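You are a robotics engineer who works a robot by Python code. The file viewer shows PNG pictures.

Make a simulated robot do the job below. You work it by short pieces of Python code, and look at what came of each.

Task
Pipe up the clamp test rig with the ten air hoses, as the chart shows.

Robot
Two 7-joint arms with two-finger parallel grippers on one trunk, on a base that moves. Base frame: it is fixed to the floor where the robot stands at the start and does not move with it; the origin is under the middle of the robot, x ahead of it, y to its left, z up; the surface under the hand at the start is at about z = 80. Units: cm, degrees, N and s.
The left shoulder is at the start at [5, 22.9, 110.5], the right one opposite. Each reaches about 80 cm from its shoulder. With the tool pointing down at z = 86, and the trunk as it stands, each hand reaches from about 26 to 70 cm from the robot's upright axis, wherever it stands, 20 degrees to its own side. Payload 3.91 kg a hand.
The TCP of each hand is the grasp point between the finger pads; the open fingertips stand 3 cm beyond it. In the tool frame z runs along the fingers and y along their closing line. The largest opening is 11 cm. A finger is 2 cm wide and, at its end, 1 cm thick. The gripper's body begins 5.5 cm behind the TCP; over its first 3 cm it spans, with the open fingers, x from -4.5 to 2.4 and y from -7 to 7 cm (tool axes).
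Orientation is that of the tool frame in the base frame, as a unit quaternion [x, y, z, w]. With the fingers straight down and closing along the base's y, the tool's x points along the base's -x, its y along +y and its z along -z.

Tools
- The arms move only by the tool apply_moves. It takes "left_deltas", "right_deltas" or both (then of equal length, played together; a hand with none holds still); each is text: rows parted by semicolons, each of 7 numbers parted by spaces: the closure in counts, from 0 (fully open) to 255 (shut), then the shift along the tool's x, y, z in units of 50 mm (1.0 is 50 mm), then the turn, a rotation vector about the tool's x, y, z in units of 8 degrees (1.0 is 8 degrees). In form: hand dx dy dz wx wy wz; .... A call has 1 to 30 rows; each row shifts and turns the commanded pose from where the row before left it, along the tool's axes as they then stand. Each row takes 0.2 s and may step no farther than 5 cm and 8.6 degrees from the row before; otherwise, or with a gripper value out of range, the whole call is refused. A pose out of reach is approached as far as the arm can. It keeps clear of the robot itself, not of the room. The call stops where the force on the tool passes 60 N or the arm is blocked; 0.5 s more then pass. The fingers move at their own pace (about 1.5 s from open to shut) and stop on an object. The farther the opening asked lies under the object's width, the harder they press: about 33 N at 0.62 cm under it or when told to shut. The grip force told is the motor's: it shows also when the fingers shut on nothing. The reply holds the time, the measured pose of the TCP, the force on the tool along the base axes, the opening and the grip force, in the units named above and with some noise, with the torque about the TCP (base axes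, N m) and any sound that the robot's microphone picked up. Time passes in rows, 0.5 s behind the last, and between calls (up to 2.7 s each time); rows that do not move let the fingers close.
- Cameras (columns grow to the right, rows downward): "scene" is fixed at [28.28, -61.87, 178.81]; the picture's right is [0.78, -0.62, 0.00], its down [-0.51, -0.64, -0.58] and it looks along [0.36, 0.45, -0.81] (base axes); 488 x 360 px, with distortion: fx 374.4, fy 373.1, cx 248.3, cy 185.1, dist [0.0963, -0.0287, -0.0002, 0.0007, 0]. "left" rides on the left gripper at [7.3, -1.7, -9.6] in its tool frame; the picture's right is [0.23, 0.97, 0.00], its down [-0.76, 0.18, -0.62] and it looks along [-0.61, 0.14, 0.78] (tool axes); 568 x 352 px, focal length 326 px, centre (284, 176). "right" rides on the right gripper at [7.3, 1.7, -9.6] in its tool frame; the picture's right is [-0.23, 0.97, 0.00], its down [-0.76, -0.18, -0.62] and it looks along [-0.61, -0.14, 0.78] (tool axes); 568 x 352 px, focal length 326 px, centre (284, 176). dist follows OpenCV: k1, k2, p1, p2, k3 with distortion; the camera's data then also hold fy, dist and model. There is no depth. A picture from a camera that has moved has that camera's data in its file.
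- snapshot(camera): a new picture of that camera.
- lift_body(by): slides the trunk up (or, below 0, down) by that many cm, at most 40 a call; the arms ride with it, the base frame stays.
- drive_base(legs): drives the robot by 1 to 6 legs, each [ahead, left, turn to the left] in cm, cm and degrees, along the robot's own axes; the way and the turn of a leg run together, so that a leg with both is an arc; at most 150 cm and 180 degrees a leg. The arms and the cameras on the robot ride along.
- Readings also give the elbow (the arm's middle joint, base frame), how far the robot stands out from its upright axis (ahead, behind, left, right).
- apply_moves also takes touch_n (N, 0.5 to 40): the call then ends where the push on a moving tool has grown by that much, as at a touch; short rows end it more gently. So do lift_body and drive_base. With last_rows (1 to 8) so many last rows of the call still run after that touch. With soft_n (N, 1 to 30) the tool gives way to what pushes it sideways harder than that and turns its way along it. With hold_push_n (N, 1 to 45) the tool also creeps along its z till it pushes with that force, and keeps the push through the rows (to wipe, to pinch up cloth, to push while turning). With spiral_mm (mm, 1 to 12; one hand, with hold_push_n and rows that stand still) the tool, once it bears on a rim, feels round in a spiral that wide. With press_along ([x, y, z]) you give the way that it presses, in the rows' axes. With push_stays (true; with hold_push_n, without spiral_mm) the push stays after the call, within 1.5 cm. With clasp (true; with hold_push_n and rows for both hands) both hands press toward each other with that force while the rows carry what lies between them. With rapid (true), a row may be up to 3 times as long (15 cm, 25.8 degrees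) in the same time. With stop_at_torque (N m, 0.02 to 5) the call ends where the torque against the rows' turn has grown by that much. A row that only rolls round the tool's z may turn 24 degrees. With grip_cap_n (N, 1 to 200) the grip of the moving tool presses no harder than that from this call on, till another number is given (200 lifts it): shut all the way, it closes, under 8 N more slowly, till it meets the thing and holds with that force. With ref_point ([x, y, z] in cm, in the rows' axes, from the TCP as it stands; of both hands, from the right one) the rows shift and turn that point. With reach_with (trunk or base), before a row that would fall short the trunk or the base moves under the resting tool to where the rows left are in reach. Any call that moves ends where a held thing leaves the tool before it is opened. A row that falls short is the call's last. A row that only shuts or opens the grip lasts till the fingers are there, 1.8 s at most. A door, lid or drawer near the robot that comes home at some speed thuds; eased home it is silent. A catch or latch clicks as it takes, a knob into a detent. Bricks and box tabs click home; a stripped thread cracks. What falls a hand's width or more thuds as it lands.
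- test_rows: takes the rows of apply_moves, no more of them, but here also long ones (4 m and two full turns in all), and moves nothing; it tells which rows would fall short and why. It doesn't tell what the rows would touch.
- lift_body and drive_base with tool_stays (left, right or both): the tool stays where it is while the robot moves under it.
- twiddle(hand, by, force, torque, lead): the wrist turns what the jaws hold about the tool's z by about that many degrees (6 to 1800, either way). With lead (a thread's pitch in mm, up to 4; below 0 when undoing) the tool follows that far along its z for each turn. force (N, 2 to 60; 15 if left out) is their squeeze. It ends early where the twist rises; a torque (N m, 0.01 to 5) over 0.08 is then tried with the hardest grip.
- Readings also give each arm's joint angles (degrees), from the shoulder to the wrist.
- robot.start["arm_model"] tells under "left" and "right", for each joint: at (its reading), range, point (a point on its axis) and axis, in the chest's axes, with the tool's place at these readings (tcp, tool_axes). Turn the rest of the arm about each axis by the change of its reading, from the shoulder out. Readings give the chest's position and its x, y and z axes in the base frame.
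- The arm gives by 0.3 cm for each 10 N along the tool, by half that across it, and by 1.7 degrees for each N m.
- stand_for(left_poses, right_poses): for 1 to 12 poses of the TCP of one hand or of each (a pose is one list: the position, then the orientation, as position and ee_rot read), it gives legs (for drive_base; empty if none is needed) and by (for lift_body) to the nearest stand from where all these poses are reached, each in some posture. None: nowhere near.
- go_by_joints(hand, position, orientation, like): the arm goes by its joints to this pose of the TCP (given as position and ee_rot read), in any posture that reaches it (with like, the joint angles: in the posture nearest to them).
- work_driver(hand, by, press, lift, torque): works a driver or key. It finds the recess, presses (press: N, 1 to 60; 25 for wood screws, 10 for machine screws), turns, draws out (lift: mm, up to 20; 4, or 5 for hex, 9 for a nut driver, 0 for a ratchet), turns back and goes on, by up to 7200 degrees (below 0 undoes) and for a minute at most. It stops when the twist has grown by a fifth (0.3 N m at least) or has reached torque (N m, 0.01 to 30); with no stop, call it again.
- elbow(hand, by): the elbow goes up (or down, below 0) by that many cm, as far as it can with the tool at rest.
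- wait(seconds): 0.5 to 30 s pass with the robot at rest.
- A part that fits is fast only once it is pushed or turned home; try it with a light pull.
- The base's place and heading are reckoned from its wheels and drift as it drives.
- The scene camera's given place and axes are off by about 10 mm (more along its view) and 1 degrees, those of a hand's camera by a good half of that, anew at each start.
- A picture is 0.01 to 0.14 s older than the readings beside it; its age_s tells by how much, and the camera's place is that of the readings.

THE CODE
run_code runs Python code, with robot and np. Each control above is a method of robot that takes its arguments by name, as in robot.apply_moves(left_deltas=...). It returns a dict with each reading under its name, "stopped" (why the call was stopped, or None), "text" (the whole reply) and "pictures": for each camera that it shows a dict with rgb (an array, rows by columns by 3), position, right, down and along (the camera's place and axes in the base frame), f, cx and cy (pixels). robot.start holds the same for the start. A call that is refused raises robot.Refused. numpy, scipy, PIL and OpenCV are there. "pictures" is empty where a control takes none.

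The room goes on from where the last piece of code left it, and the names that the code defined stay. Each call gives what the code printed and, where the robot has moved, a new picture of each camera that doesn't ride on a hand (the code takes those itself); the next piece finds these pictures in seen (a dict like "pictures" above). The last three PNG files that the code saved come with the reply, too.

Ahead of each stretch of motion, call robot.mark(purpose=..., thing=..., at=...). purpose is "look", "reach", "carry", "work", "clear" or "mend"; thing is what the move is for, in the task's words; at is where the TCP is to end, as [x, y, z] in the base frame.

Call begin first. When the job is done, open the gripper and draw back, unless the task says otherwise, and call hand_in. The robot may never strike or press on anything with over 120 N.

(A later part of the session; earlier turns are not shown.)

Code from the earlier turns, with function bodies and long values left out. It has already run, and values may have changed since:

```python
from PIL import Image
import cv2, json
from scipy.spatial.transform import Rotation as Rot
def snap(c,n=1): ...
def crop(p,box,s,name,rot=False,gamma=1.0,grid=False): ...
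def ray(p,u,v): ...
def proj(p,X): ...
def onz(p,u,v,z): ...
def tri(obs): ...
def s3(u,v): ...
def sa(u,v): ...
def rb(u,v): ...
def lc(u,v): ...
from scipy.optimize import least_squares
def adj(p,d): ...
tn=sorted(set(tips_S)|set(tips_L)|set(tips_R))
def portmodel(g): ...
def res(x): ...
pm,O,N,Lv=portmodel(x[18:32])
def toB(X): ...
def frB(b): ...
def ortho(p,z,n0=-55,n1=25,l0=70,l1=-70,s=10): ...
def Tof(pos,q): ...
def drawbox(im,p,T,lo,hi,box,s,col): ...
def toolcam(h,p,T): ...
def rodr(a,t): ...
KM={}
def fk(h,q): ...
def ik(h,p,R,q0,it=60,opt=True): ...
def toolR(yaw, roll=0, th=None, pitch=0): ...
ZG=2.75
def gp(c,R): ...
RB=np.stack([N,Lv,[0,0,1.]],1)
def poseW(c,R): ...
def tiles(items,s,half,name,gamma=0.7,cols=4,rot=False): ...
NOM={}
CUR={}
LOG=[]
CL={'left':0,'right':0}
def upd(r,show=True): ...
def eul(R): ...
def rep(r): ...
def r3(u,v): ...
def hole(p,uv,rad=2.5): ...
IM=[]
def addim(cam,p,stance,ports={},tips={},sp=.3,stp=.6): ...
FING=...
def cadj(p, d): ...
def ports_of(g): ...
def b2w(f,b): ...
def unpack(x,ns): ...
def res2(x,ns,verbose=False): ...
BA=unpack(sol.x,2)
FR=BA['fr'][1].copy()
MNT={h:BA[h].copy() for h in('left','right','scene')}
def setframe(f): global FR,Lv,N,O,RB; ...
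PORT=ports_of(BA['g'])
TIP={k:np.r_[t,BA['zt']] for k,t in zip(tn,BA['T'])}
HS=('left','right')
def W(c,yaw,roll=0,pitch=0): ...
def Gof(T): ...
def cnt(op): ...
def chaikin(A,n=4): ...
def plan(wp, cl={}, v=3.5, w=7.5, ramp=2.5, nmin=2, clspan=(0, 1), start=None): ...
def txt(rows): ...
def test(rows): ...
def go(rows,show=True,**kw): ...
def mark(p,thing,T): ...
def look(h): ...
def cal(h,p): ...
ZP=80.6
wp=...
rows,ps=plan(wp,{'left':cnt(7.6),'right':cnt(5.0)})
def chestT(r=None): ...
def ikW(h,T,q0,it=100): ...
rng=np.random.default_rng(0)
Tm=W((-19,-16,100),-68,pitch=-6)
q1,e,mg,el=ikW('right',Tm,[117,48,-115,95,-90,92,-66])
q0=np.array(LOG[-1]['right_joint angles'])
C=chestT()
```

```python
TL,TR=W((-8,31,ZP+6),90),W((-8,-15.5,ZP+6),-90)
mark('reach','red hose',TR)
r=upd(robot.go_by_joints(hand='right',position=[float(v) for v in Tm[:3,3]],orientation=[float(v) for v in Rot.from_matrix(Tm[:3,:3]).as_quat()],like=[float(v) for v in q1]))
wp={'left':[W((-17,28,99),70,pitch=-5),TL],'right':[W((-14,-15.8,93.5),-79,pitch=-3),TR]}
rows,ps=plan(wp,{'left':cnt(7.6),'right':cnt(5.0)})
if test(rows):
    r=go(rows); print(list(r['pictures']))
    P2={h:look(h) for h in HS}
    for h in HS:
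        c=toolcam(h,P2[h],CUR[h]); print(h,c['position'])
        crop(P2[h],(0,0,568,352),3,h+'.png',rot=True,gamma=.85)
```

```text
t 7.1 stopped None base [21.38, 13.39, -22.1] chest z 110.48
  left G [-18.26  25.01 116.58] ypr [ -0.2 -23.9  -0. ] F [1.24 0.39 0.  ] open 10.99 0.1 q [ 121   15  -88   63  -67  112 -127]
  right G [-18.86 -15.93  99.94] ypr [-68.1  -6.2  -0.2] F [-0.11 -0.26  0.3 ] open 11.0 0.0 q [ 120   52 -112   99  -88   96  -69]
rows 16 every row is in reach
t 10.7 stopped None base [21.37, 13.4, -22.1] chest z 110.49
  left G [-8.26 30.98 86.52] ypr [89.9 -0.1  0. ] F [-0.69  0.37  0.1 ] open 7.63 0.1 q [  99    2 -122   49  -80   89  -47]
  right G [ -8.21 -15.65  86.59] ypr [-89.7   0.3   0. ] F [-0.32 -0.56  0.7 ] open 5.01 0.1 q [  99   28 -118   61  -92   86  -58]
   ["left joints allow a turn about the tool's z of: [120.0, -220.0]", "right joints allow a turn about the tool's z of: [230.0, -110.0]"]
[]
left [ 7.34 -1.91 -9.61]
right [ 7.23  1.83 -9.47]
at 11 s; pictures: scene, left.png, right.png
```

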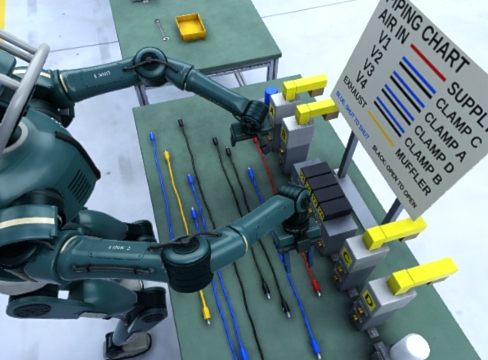

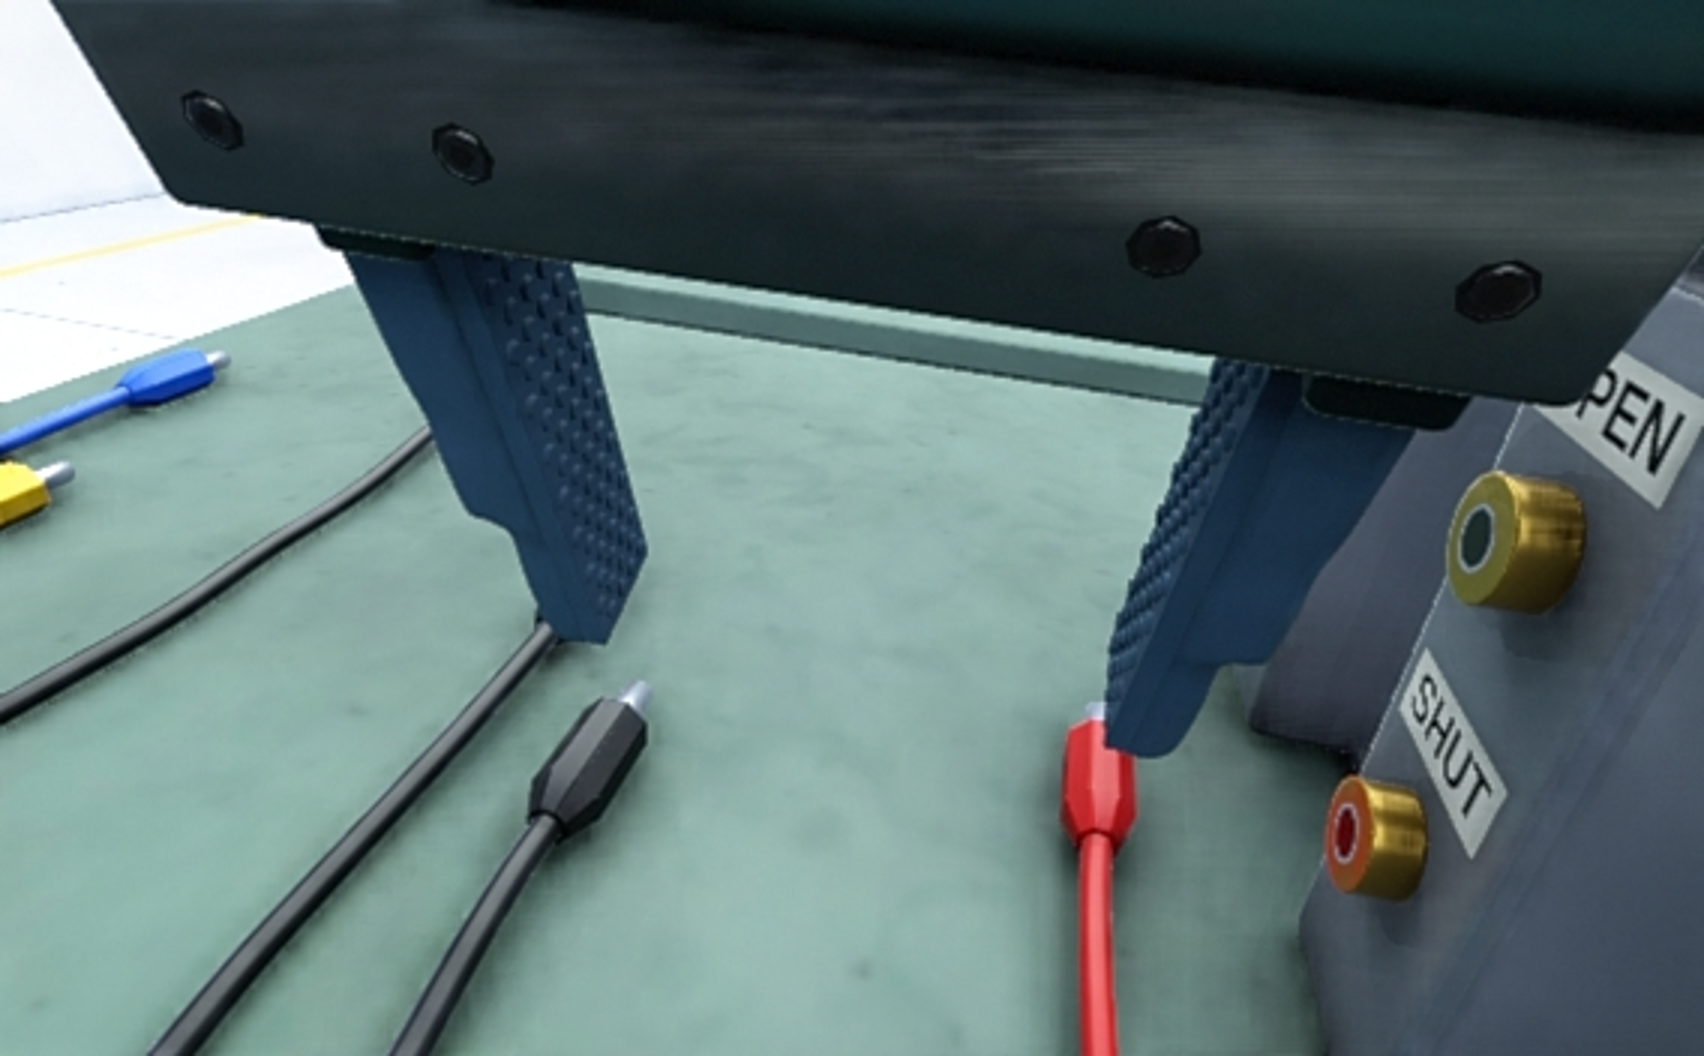

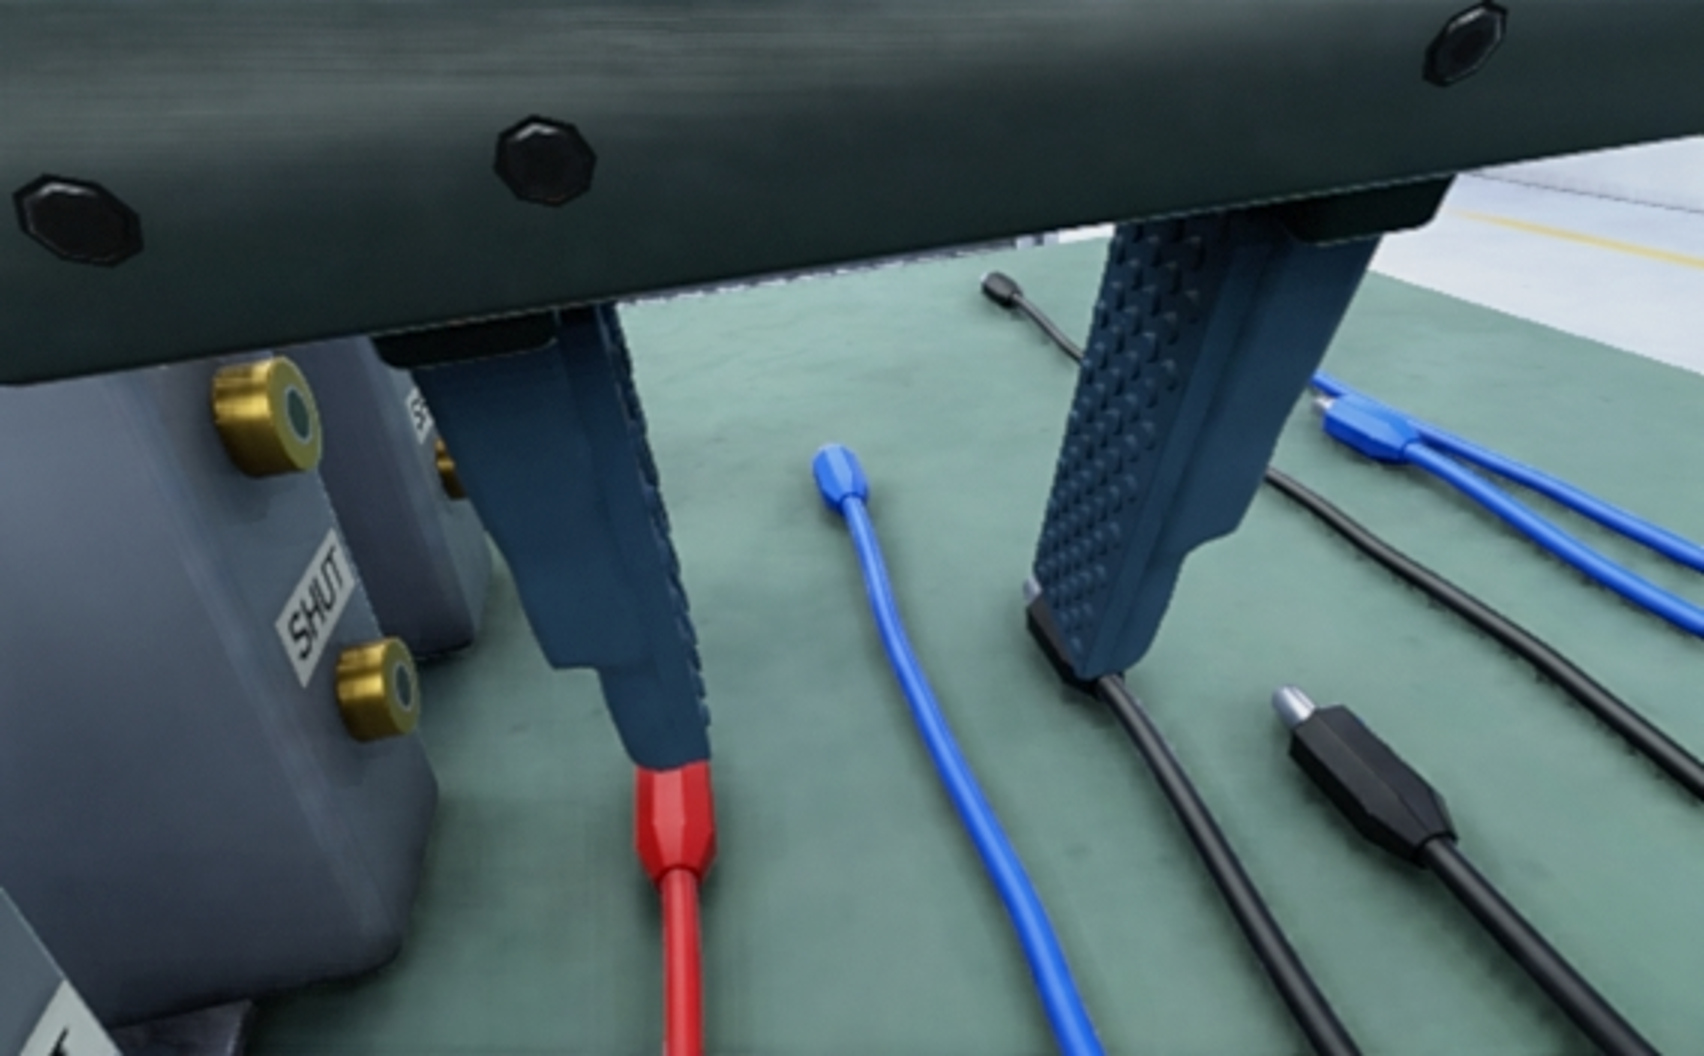

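```python
FING['left']+= [((1,3.815,3),r3(609,644)),((-1,3.815,3),r3(648,551)),((1,-3.815,3),r3(1105,748))]
FING['right']+=[((1,2.505,3),r3(711,757)),((1,-2.505,3),r3(1086,681))]
addim('left',P2['left'],1,{'A_O':r3(1476,539),'A_S':r3(1346,834)},{'blk4L':r3(643,690),'blue1L':r3(226,358),'yelL':r3(69,470)},.4,1.5)
addim('right',P2['right'],1,{'C_O':r3(298,414),'C_S':r3(404,688)},{'blk3R':r3(1283,696)},.4,1.5)
def runBA(ns,verbose=True):
    global BA,MNT,PORT,TIP
    fr=list(BA['fr'])+[BA['fr'][-1]]*(ns-len(BA['fr']))
    X0=np.r_[BA['scene'],BA['left'],BA['right'],BA['g'],BA['zt'],BA['fw'],np.ravel(fr),BA['T'].ravel(),np.zeros(3*len(IM))]
    sol=least_squares(res2,X0,args=(ns,),loss='soft_l1'); BA=unpack(sol.x,ns); res2(sol.x,ns,verbose)
    cov=np.linalg.inv(sol.jac.T@sol.jac); sd=unpack(np.sqrt(np.diag(cov)),ns)
    for k in('left','right','g','zt','fw','fr'): print(k,BA[k],'+-',sd[k])
    print(np.degrees(BA['fr'][:,2]),BA['im'][-4:])
    MNT={h:BA[h].copy() for h in('left','right','scene')}; setframe(BA['fr'][-1]); PORT=ports_of(BA['g']); TIP={k:np.r_[t,BA['zt']] for k,t in zip(tn,BA['T'])}
runBA(2)
for k in tn: print(k,TIP[k])
PL=dict(R=.75,Ls=2.3,Lt=.9,rs=.3,Lst=1.2,rh=.3)
def plugedges(pl,spin=0):
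    # plug frame: x along the axis to the tip, origin at the sleeve's front
    a=np.radians(np.arange(6)*60+spin); cs=np.stack([np.cos(a),np.sin(a)],1); E=[]
    ring=lambda x,r: np.c_[np.full(6,x),cs*r]
    A,B,Cc=ring(0,pl['R']),ring(-pl['Ls'],pl['R']),ring(-pl['Ls']-pl['Lt'],pl['rh']*1.3)
    for i in range(6):
        j=(i+1)%6; E+=[(A[i],A[j]),(B[i],B[j]),(A[i],B[i]),(B[i],Cc[i]),(Cc[i],Cc[j])]
    t=np.linspace(0,2*np.pi,17)
    for x,r in((pl['Lst'],pl['rs']*.8),(0,pl['rs'])):
        c=np.c_[np.full(17,x),r*np.cos(t),r*np.sin(t)]; E+=[(c[i],c[i+1]) for i in range(16)]
    return np.array(E)
def view(p,c,half,s,lines=None,gamma=.7,pts=None):
    u0,v0=int(round(c[0]))-half,int(round(c[1]))-half
    a=np.pad(p['rgb'],((200,200),(200,200),(0,0)))[v0+200:v0+200+2*half,u0+200:u0+200+2*half]
    a=cv2.resize((255*(a/255.)**gamma).astype(np.uint8),None,fx=s,fy=s,interpolation=cv2.INTER_CUBIC)
    if lines is not None:
        for e in lines:
            q=((e-[u0,v0]+.5)*s*16).astype(int); cv2.line(a,tuple(q[0]),tuple(q[1]),(255,255,0),1,cv2.LINE_AA,4)
    for q in (pts or []):
        q=((np.array(q)-[u0,v0]+.5)*s).astype(int); cv2.drawMarker(a,tuple(q),(255,0,255),cv2.MARKER_CROSS,9,1)
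    return a[::-1,::-1]
def plugT(front,yaw,pitch=0):
    T=np.eye(4); T[:3,:3]=RB@Rot.from_euler('ZY',[yaw,-pitch],degrees=True).as_matrix(); T[:3,3]=frB(front); return T
def xf(T,X): return np.asarray(X)@T[:3,:3].T+T[:3,3]
ts=[]
for h,k in(('left','blk4L'),('left','redL'),('right','redR'),('right','blk3R')):
    sg=1 if k[-1]=='L' else -1; T=plugT(TIP[k]-[0,sg*1.2,0],90*sg); c=cal(h,P2[h])
    ts.append(view(c,proj(c,xf(T,[-1,0,0])),42,9,proj(c,xf(T,plugedges(PL))),gamma=.55))
Image.fromarray(np.vstack([np.hstack(ts[:2]),np.hstack(ts[2:])])).save('a.png')
```

```text
0 scene redR [ 1.89 -0.2 ]
left [ 0.98 -5.5   2.98] [0.11 0.06]
left [-0.98 -5.5   2.98] [-0.11 -1.98]
left [0.98 5.5  2.98] [-0.05 -0.14]
left [-0.98  5.5   2.98] [-0.85  0.99]
left [0.98 3.81 2.98] [ 0.4 -0.7]
left [-0.98  3.81  2.98] [-1.04  0.47]
left [ 0.98 -3.81  2.98] [1.68 0.45]
right [ 0.98 -5.5   2.98] [-0.29 -0.03]
right [-0.98 -5.5   2.98] [0.18 0.29]
right [0.98 5.5  2.98] [0.23 0.67]
right [-0.98  5.5   2.98] [-0.11 -0.85]
right [0.98 2.5  2.98] [-1.23 -0.69]
right [ 0.98 -2.5   2.98] [3.05 0.5 ]
left [ 0.2  -0.22 -0.98 -0.17 -0.24  0.16] +- [0.03 0.04 0.05 0.1  0.1  0.07]
right [ 0.45 -0.19  0.74 -0.2  -0.04  0.35] +- [0.03 0.04 0.05 0.09 0.11 0.07]
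g [ 84.34   5.3    4.71   4.18  41.98  31.    20.49 -20.51 -31.01 -42.01] +- [0.08 0.03 0.03 0.01 0.09 0.07 0.05 0.05 0.06 0.09]
zt [80.61] +- [0.1]
fw [0.98 2.98] +- [0.01 0.05]
fr [[ 77.36 -27.47  -0.37]
 [ 77.21 -27.81  -0.38]] +- [[0.11 0.11 0.  ]
 [0.05 0.09 0.  ]]
[-21.23 -21.84] [[-0.03  0.04  0.04]
 [ 0.02 -0.01 -0.01]
 [-0.   -0.13 -0.01]
 [ 0.01  0.04 -0.01]]
blk1L [-26.31  53.7   80.61]
blk1R [-25.77  -7.1   80.61]
blk2L [-23.37   4.97  80.61]
blk2R [-23.08 -55.79  80.61]
blk3L [-16.74  41.48  80.61]
blk3R [-17.19 -19.4   80.61]
blk4L [-13.66  35.45  80.61]
blk4R [-13.95 -25.37  80.61]
blue1L [-37.15  50.08  80.61]
blue2L [-28.66  27.77  80.61]
blue2R [-27.43 -33.11  80.61]
blue3L [-30.49  14.56  80.61]
blue3R [-29.5  -46.31  80.61]
blue4L [-9.08 24.3  80.61]
blue4R [-10.6  -36.5   80.61]
redL [-3.05 38.2  80.61]
redR [ -4.26 -22.65  80.61]
yelL [-33.89  39.97  80.61]
yelR [-33.74 -20.94  80.61]
at 11 s; pictures: a.png
```

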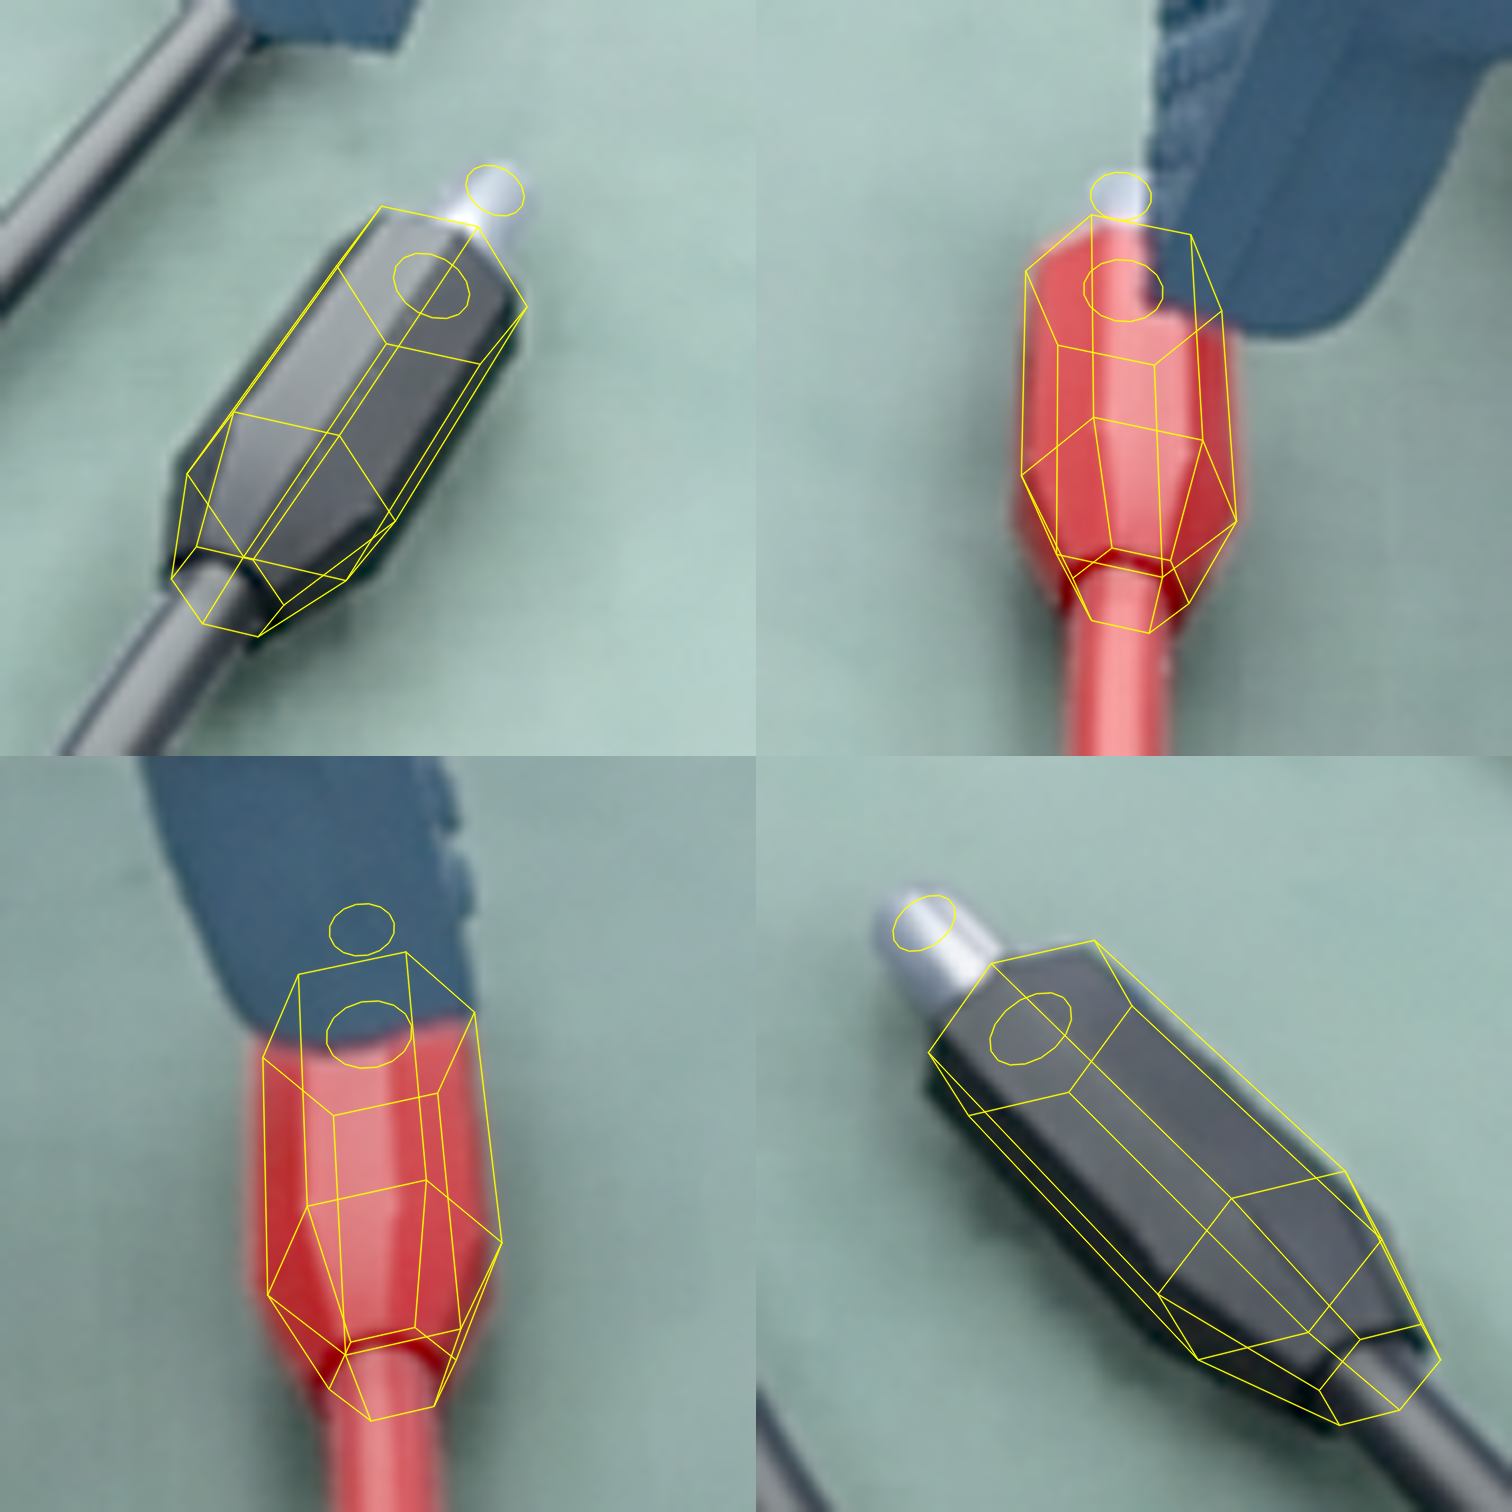

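```python
def toolcheck():
    for h in HS:
        p=look(h); c=toolcam(h,p,CUR[h]); print(h,c['position']-NOM[h]['position'])
TL,TR=W((-5.87,35.8,81.05),90),W((-5.72,-20.25,81.05),-90)
wp={'left':[W((-5.87,35.3,83.6),90),TL],'right':[W((-5.72,-19.75,83.6),-90),TR]}
rows,ps=plan(wp,v=2.0)
for T in ps['left']: print(Gof(T))
mark('reach','red hose',TL)
if test(rows):
    r=go(rows); toolcheck()
    rows,ps=plan({h:[W(Gof(CUR[h])*[1,1,0]+[0,0,80.4],90 if h=='left' else -90)] for h in HS},v=.12,ramp=0)
    r=go(rows,touch_n=2.0); toolcheck()
    P3={h:look(h) for h in HS}
    for h in HS: crop(P3[h],(0,0,568,352),3,h+'.png',rot=True,gamma=.85)
```

```text
[-8.06 31.23 86.34]
[-7.63 32.03 85.8 ]
[-6.92 33.35 84.89]
[-6.26 34.61 83.86]
[-5.89 35.5  82.42]
[-5.87 35.73 81.39]
[-5.87 35.8  81.05]
rows 7 every row is in reach
t 12.6 stopped None base [21.37, 13.39, -22.1] chest z 110.49
  left G [-5.73 35.65 81.11] ypr [89.9 -0.1  0. ] F [-0.33 -0.78  0.5 ] open 7.63 0.0 q [  91    4 -123   39  -83   84  -54]
  right G [ -5.65 -20.21  81.  ] ypr [-90.2   0.    0.1] F [-0.72 -0.07 -0.6 ] open 5.01 0.2 q [  90   25 -118   44  -93   80  -68]
   ["left joints allow a turn about the tool's z of: [110.0, -230.0]", "right joints allow a turn about the tool's z of: [240.0, -100.0]"]
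left [0.06 0.03 0.06]
right [0.03 0.15 0.13]
t 14.4 stopped stopped in row 6 (left hand): the force on the tool changed by as much as was asked; the commanded pose now lies on the row's line, as far along as the tool got base [21.37, 13.39, -22.1] chest z 110.48
  left G [-5.72 35.74 80.66] ypr [89.9 -0.1  0. ] F [-0.78 -0.74  0.9 ] open 7.63 0.1 q [  91    3 -123   39  -83   83  -55]
  right G [ -5.64 -20.06  80.65] ypr [-90.2   0.    0.1] F [ 0.5   0.63 -0.2 ] open 5.01 0.2 q [  90   25 -118   44  -93   79  -68]
   ["left joints allow a turn about the tool's z of: [110.0, -230.0]", "right joints allow a turn about the tool's z of: [240.0, -100.0]", "stopped in row 6 (left hand): the force on the tool changed by as much as was asked; the commanded pose now lies on the row's line, as far along as the tool got"]
left [ 0.08 -0.08 -0.01]
right [0.  0.  0.2]
at 14 s; pictures: scene, left.png, right.png
```

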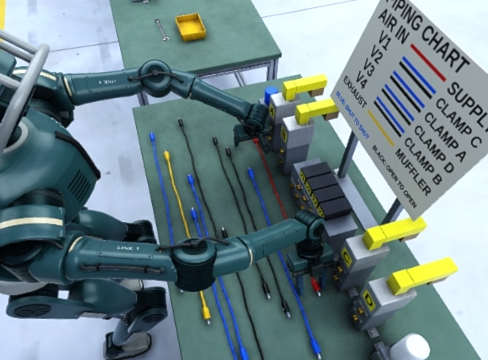

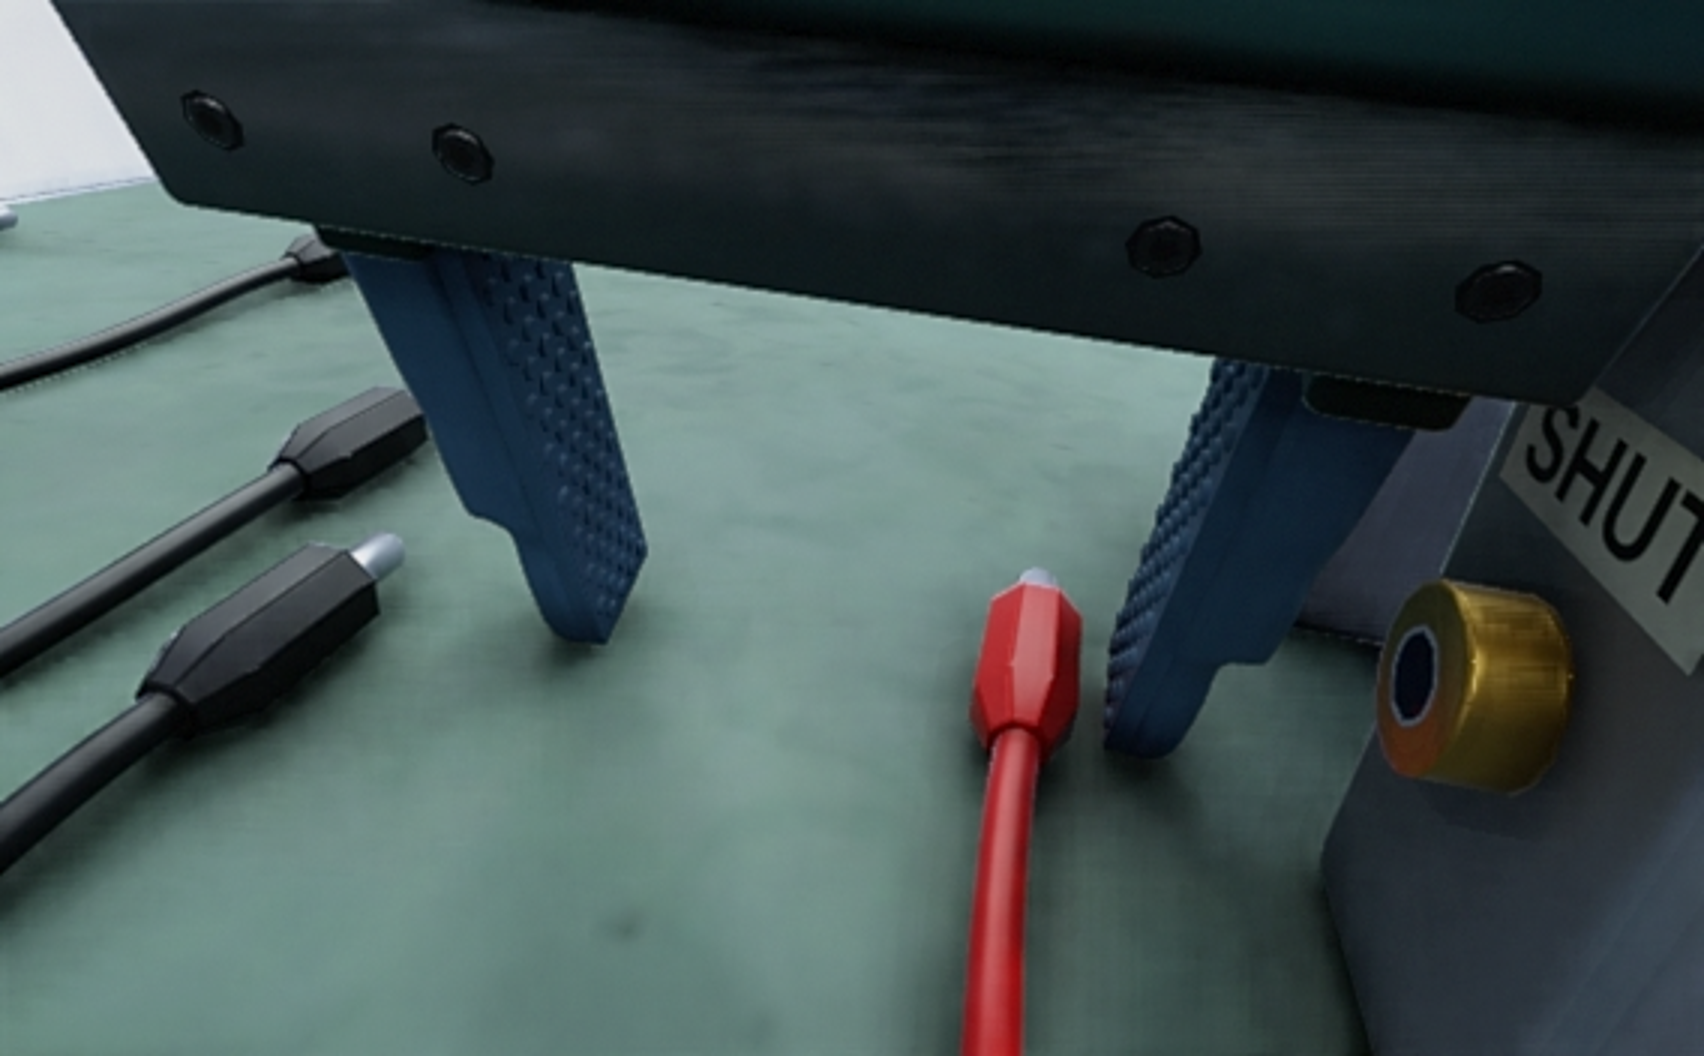

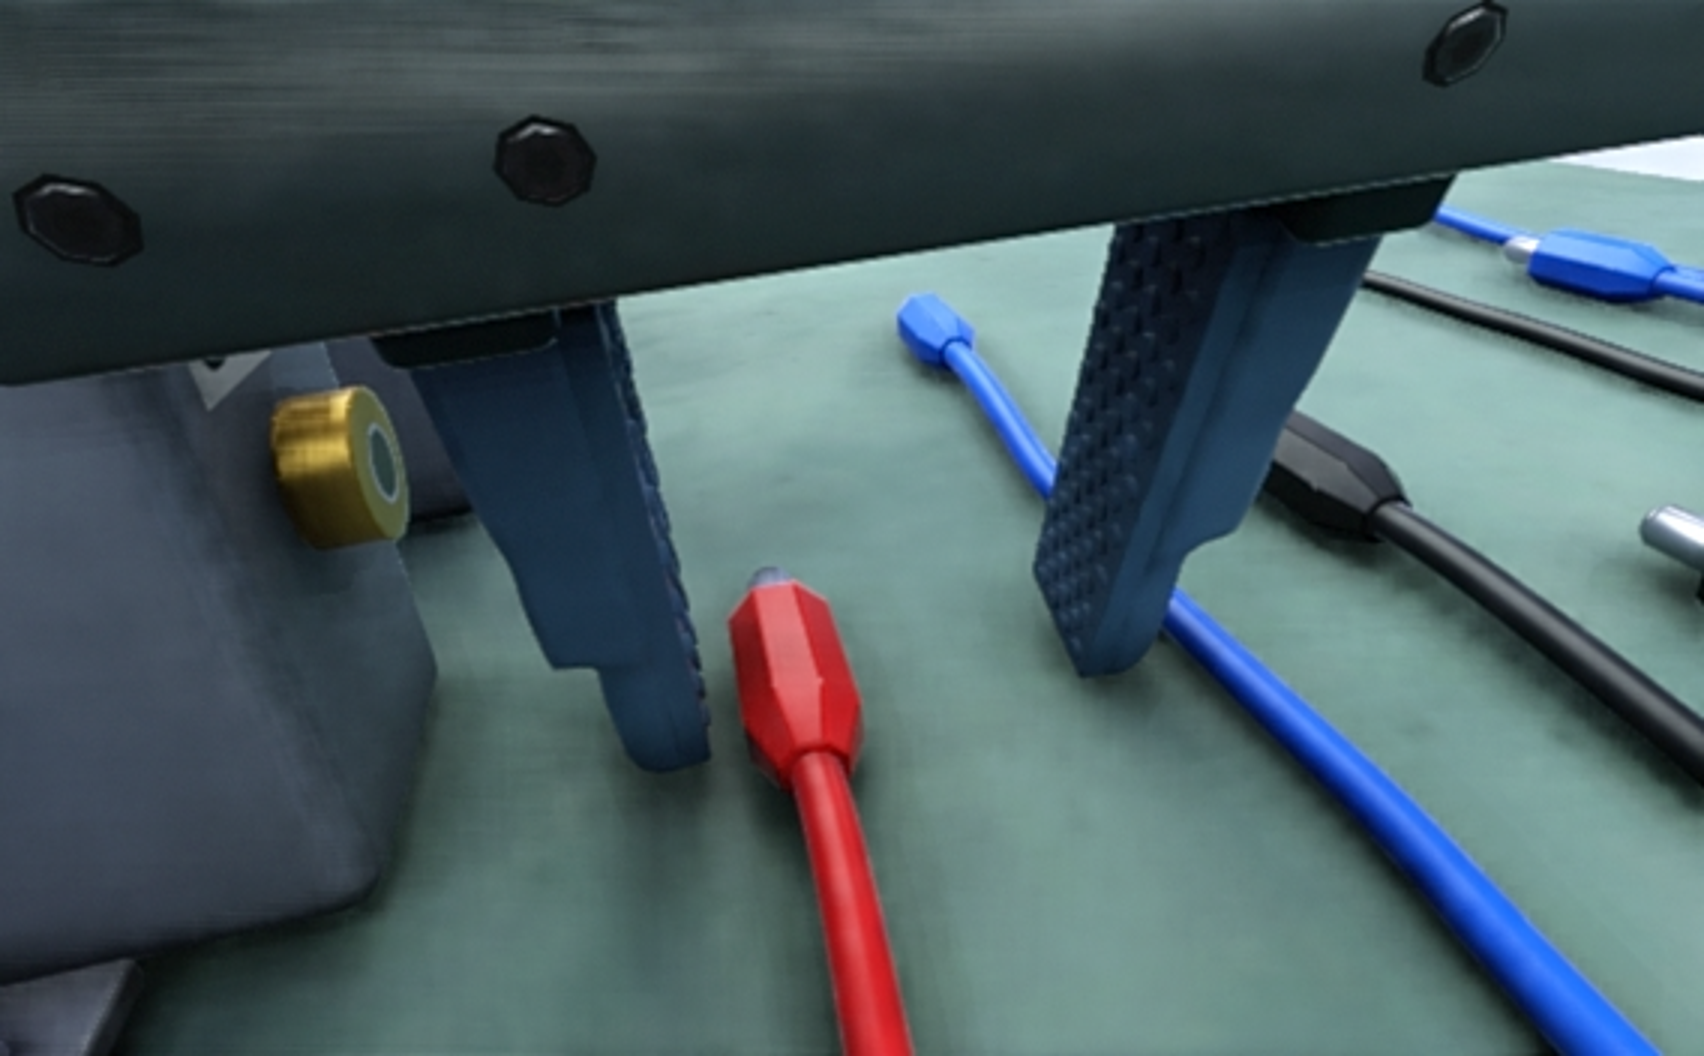

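```python
def grip(cl,n=1,**kw):
    return go({h:[[c,0,0,0,0,0,0]]*n for h,c in cl.items()},**kw)
def rep(r):
    print('t',r.get('time'),'stopped',r.get('stopped'),'base',r.get('robot x, y, heading'),'chest z',r.get('chest position',[0,0,0])[2])
    for h in('left','right'):
        if h+'_position' in r:
            T=CUR[h]; print(' ',h,'G',Gof(T),'ypr',eul(T[:3,:3]).round(1),'F',RB.T@np.array(r[h+'_wrist_force']),'open',r[h+'_opening'],r[h+'_gripper_force'],'q',np.round(r[h+'_joint angles']).astype(int))
    known=('time','left_','right_','trunk travel','robot x','stands out','chest ','left joints allow','right joints allow')
    ex=[ln for ln in r['text'].split('\n') if not ln.startswith(known) and ln!=r.get('stopped')]
    if ex: print('  ',ex)
r=grip({'left':255,'right':255}); toolcheck()
P4={h:look(h) for h in HS}
def tc(h): return cadj(NOM[h],MNT[h])
Image.fromarray(np.hstack([view(P4[h],proj(tc(h),[0,0,2.2]),55,8) for h in HS])).save('a.png')
```

```text
t 15.5 stopped None base [21.37, 13.39, -22.1] chest z 110.49
  left G [-5.72 35.75 80.68] ypr [90.1 -0.2  0.1] F [0.32 0.02 0.9 ] open 1.39 32.8 q [  91    3 -124   39  -83   83  -54]
  right G [ -5.64 -20.07  80.65] ypr [-90.2   0.    0.1] F [-0.54  0.54  0.  ] open 1.36 32.6 q [  90   25 -118   44  -93   79  -68]
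left [ 0.12 -0.07  0.  ]
right [ 0.   -0.    0.18]
at 16 s; pictures: scene, a.png
```

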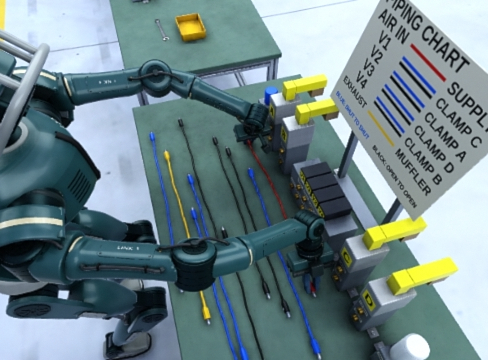

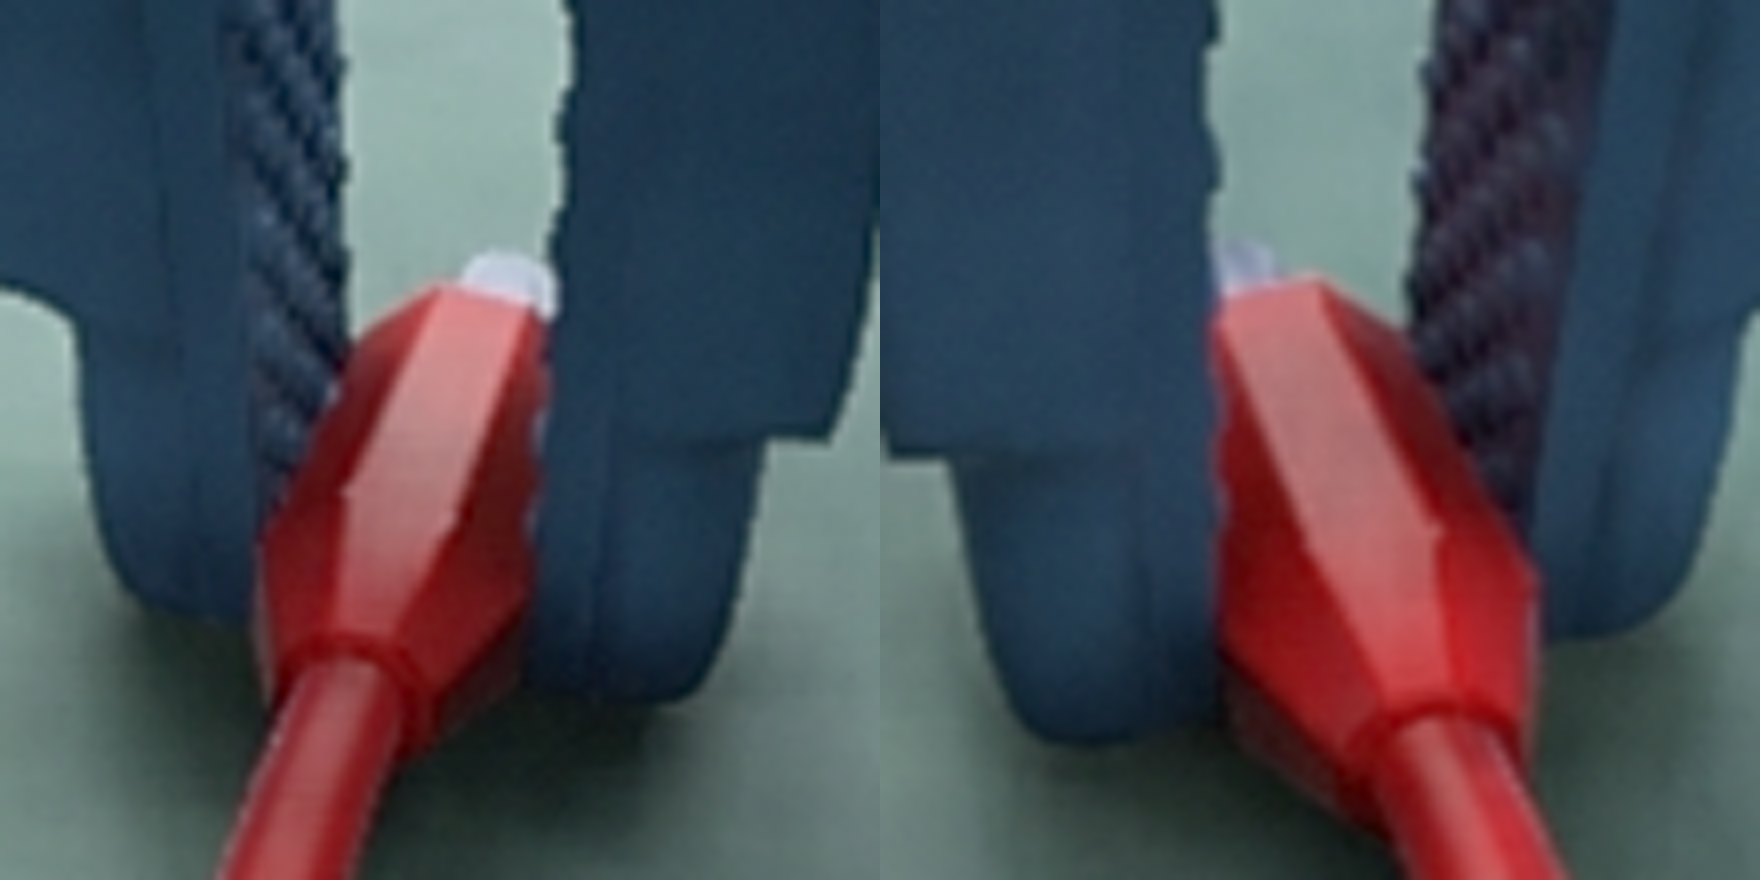

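```python
PL=dict(D=1.5,Ls=2.2,Lt=1.0,rs=.35,Lst=1.2,rt=.42)
def plugedges(pl,spin=0,top=False):
    a=np.radians(np.arange(8)*45+22.5+spin); cs=np.stack([np.cos(a),np.sin(a)],1); E=[]
    ring=lambda x,r: np.c_[np.full(8,x),cs*r]; R=pl['D']/2/np.cos(np.pi/8)
    A,B,Cc=ring(0,R),ring(-pl['Ls'],R),ring(-pl['Ls']-pl['Lt'],pl['rt'])
    for i in range(8):
        j=(i+1)%8
        if not top or i<3: E+=[(A[i],A[j]),(B[i],B[j])]
        if not top or i<4: E+=[(A[i],B[i]),(B[i],Cc[i])]
        E+=[(Cc[i],Cc[j])]
    t=np.linspace(0,2*np.pi,17)
    for x,r in((pl['Lst'],pl['rs']*.8),(pl['Lst']-.1,pl['rs'])):
        c=np.c_[np.full(17,x),r*np.cos(t),r*np.sin(t)]; E+=[(c[i],c[i+1]) for i in range(16)]
    return np.array(E)
ts=[]
for h,k in(('left','blk4L'),('left','redL'),('right','redR'),('right','blk4R')):
    sg=1 if k[-1]=='L' else -1; T=plugT(TIP[k]*[1,1,0]+[0,-sg*1.2,80.75],90*sg); c=cal(h,P3[h])
    ts.append(view(c,proj(c,xf(T,[-1,0,0])),54,8,proj(c,xf(T,plugedges(PL,top=True))),gamma=.5))
Image.fromarray(np.vstack([np.hstack(ts[:2]),np.hstack(ts[2:])])).save('a.png')
```

```text
at 16 s; pictures: a.png
```

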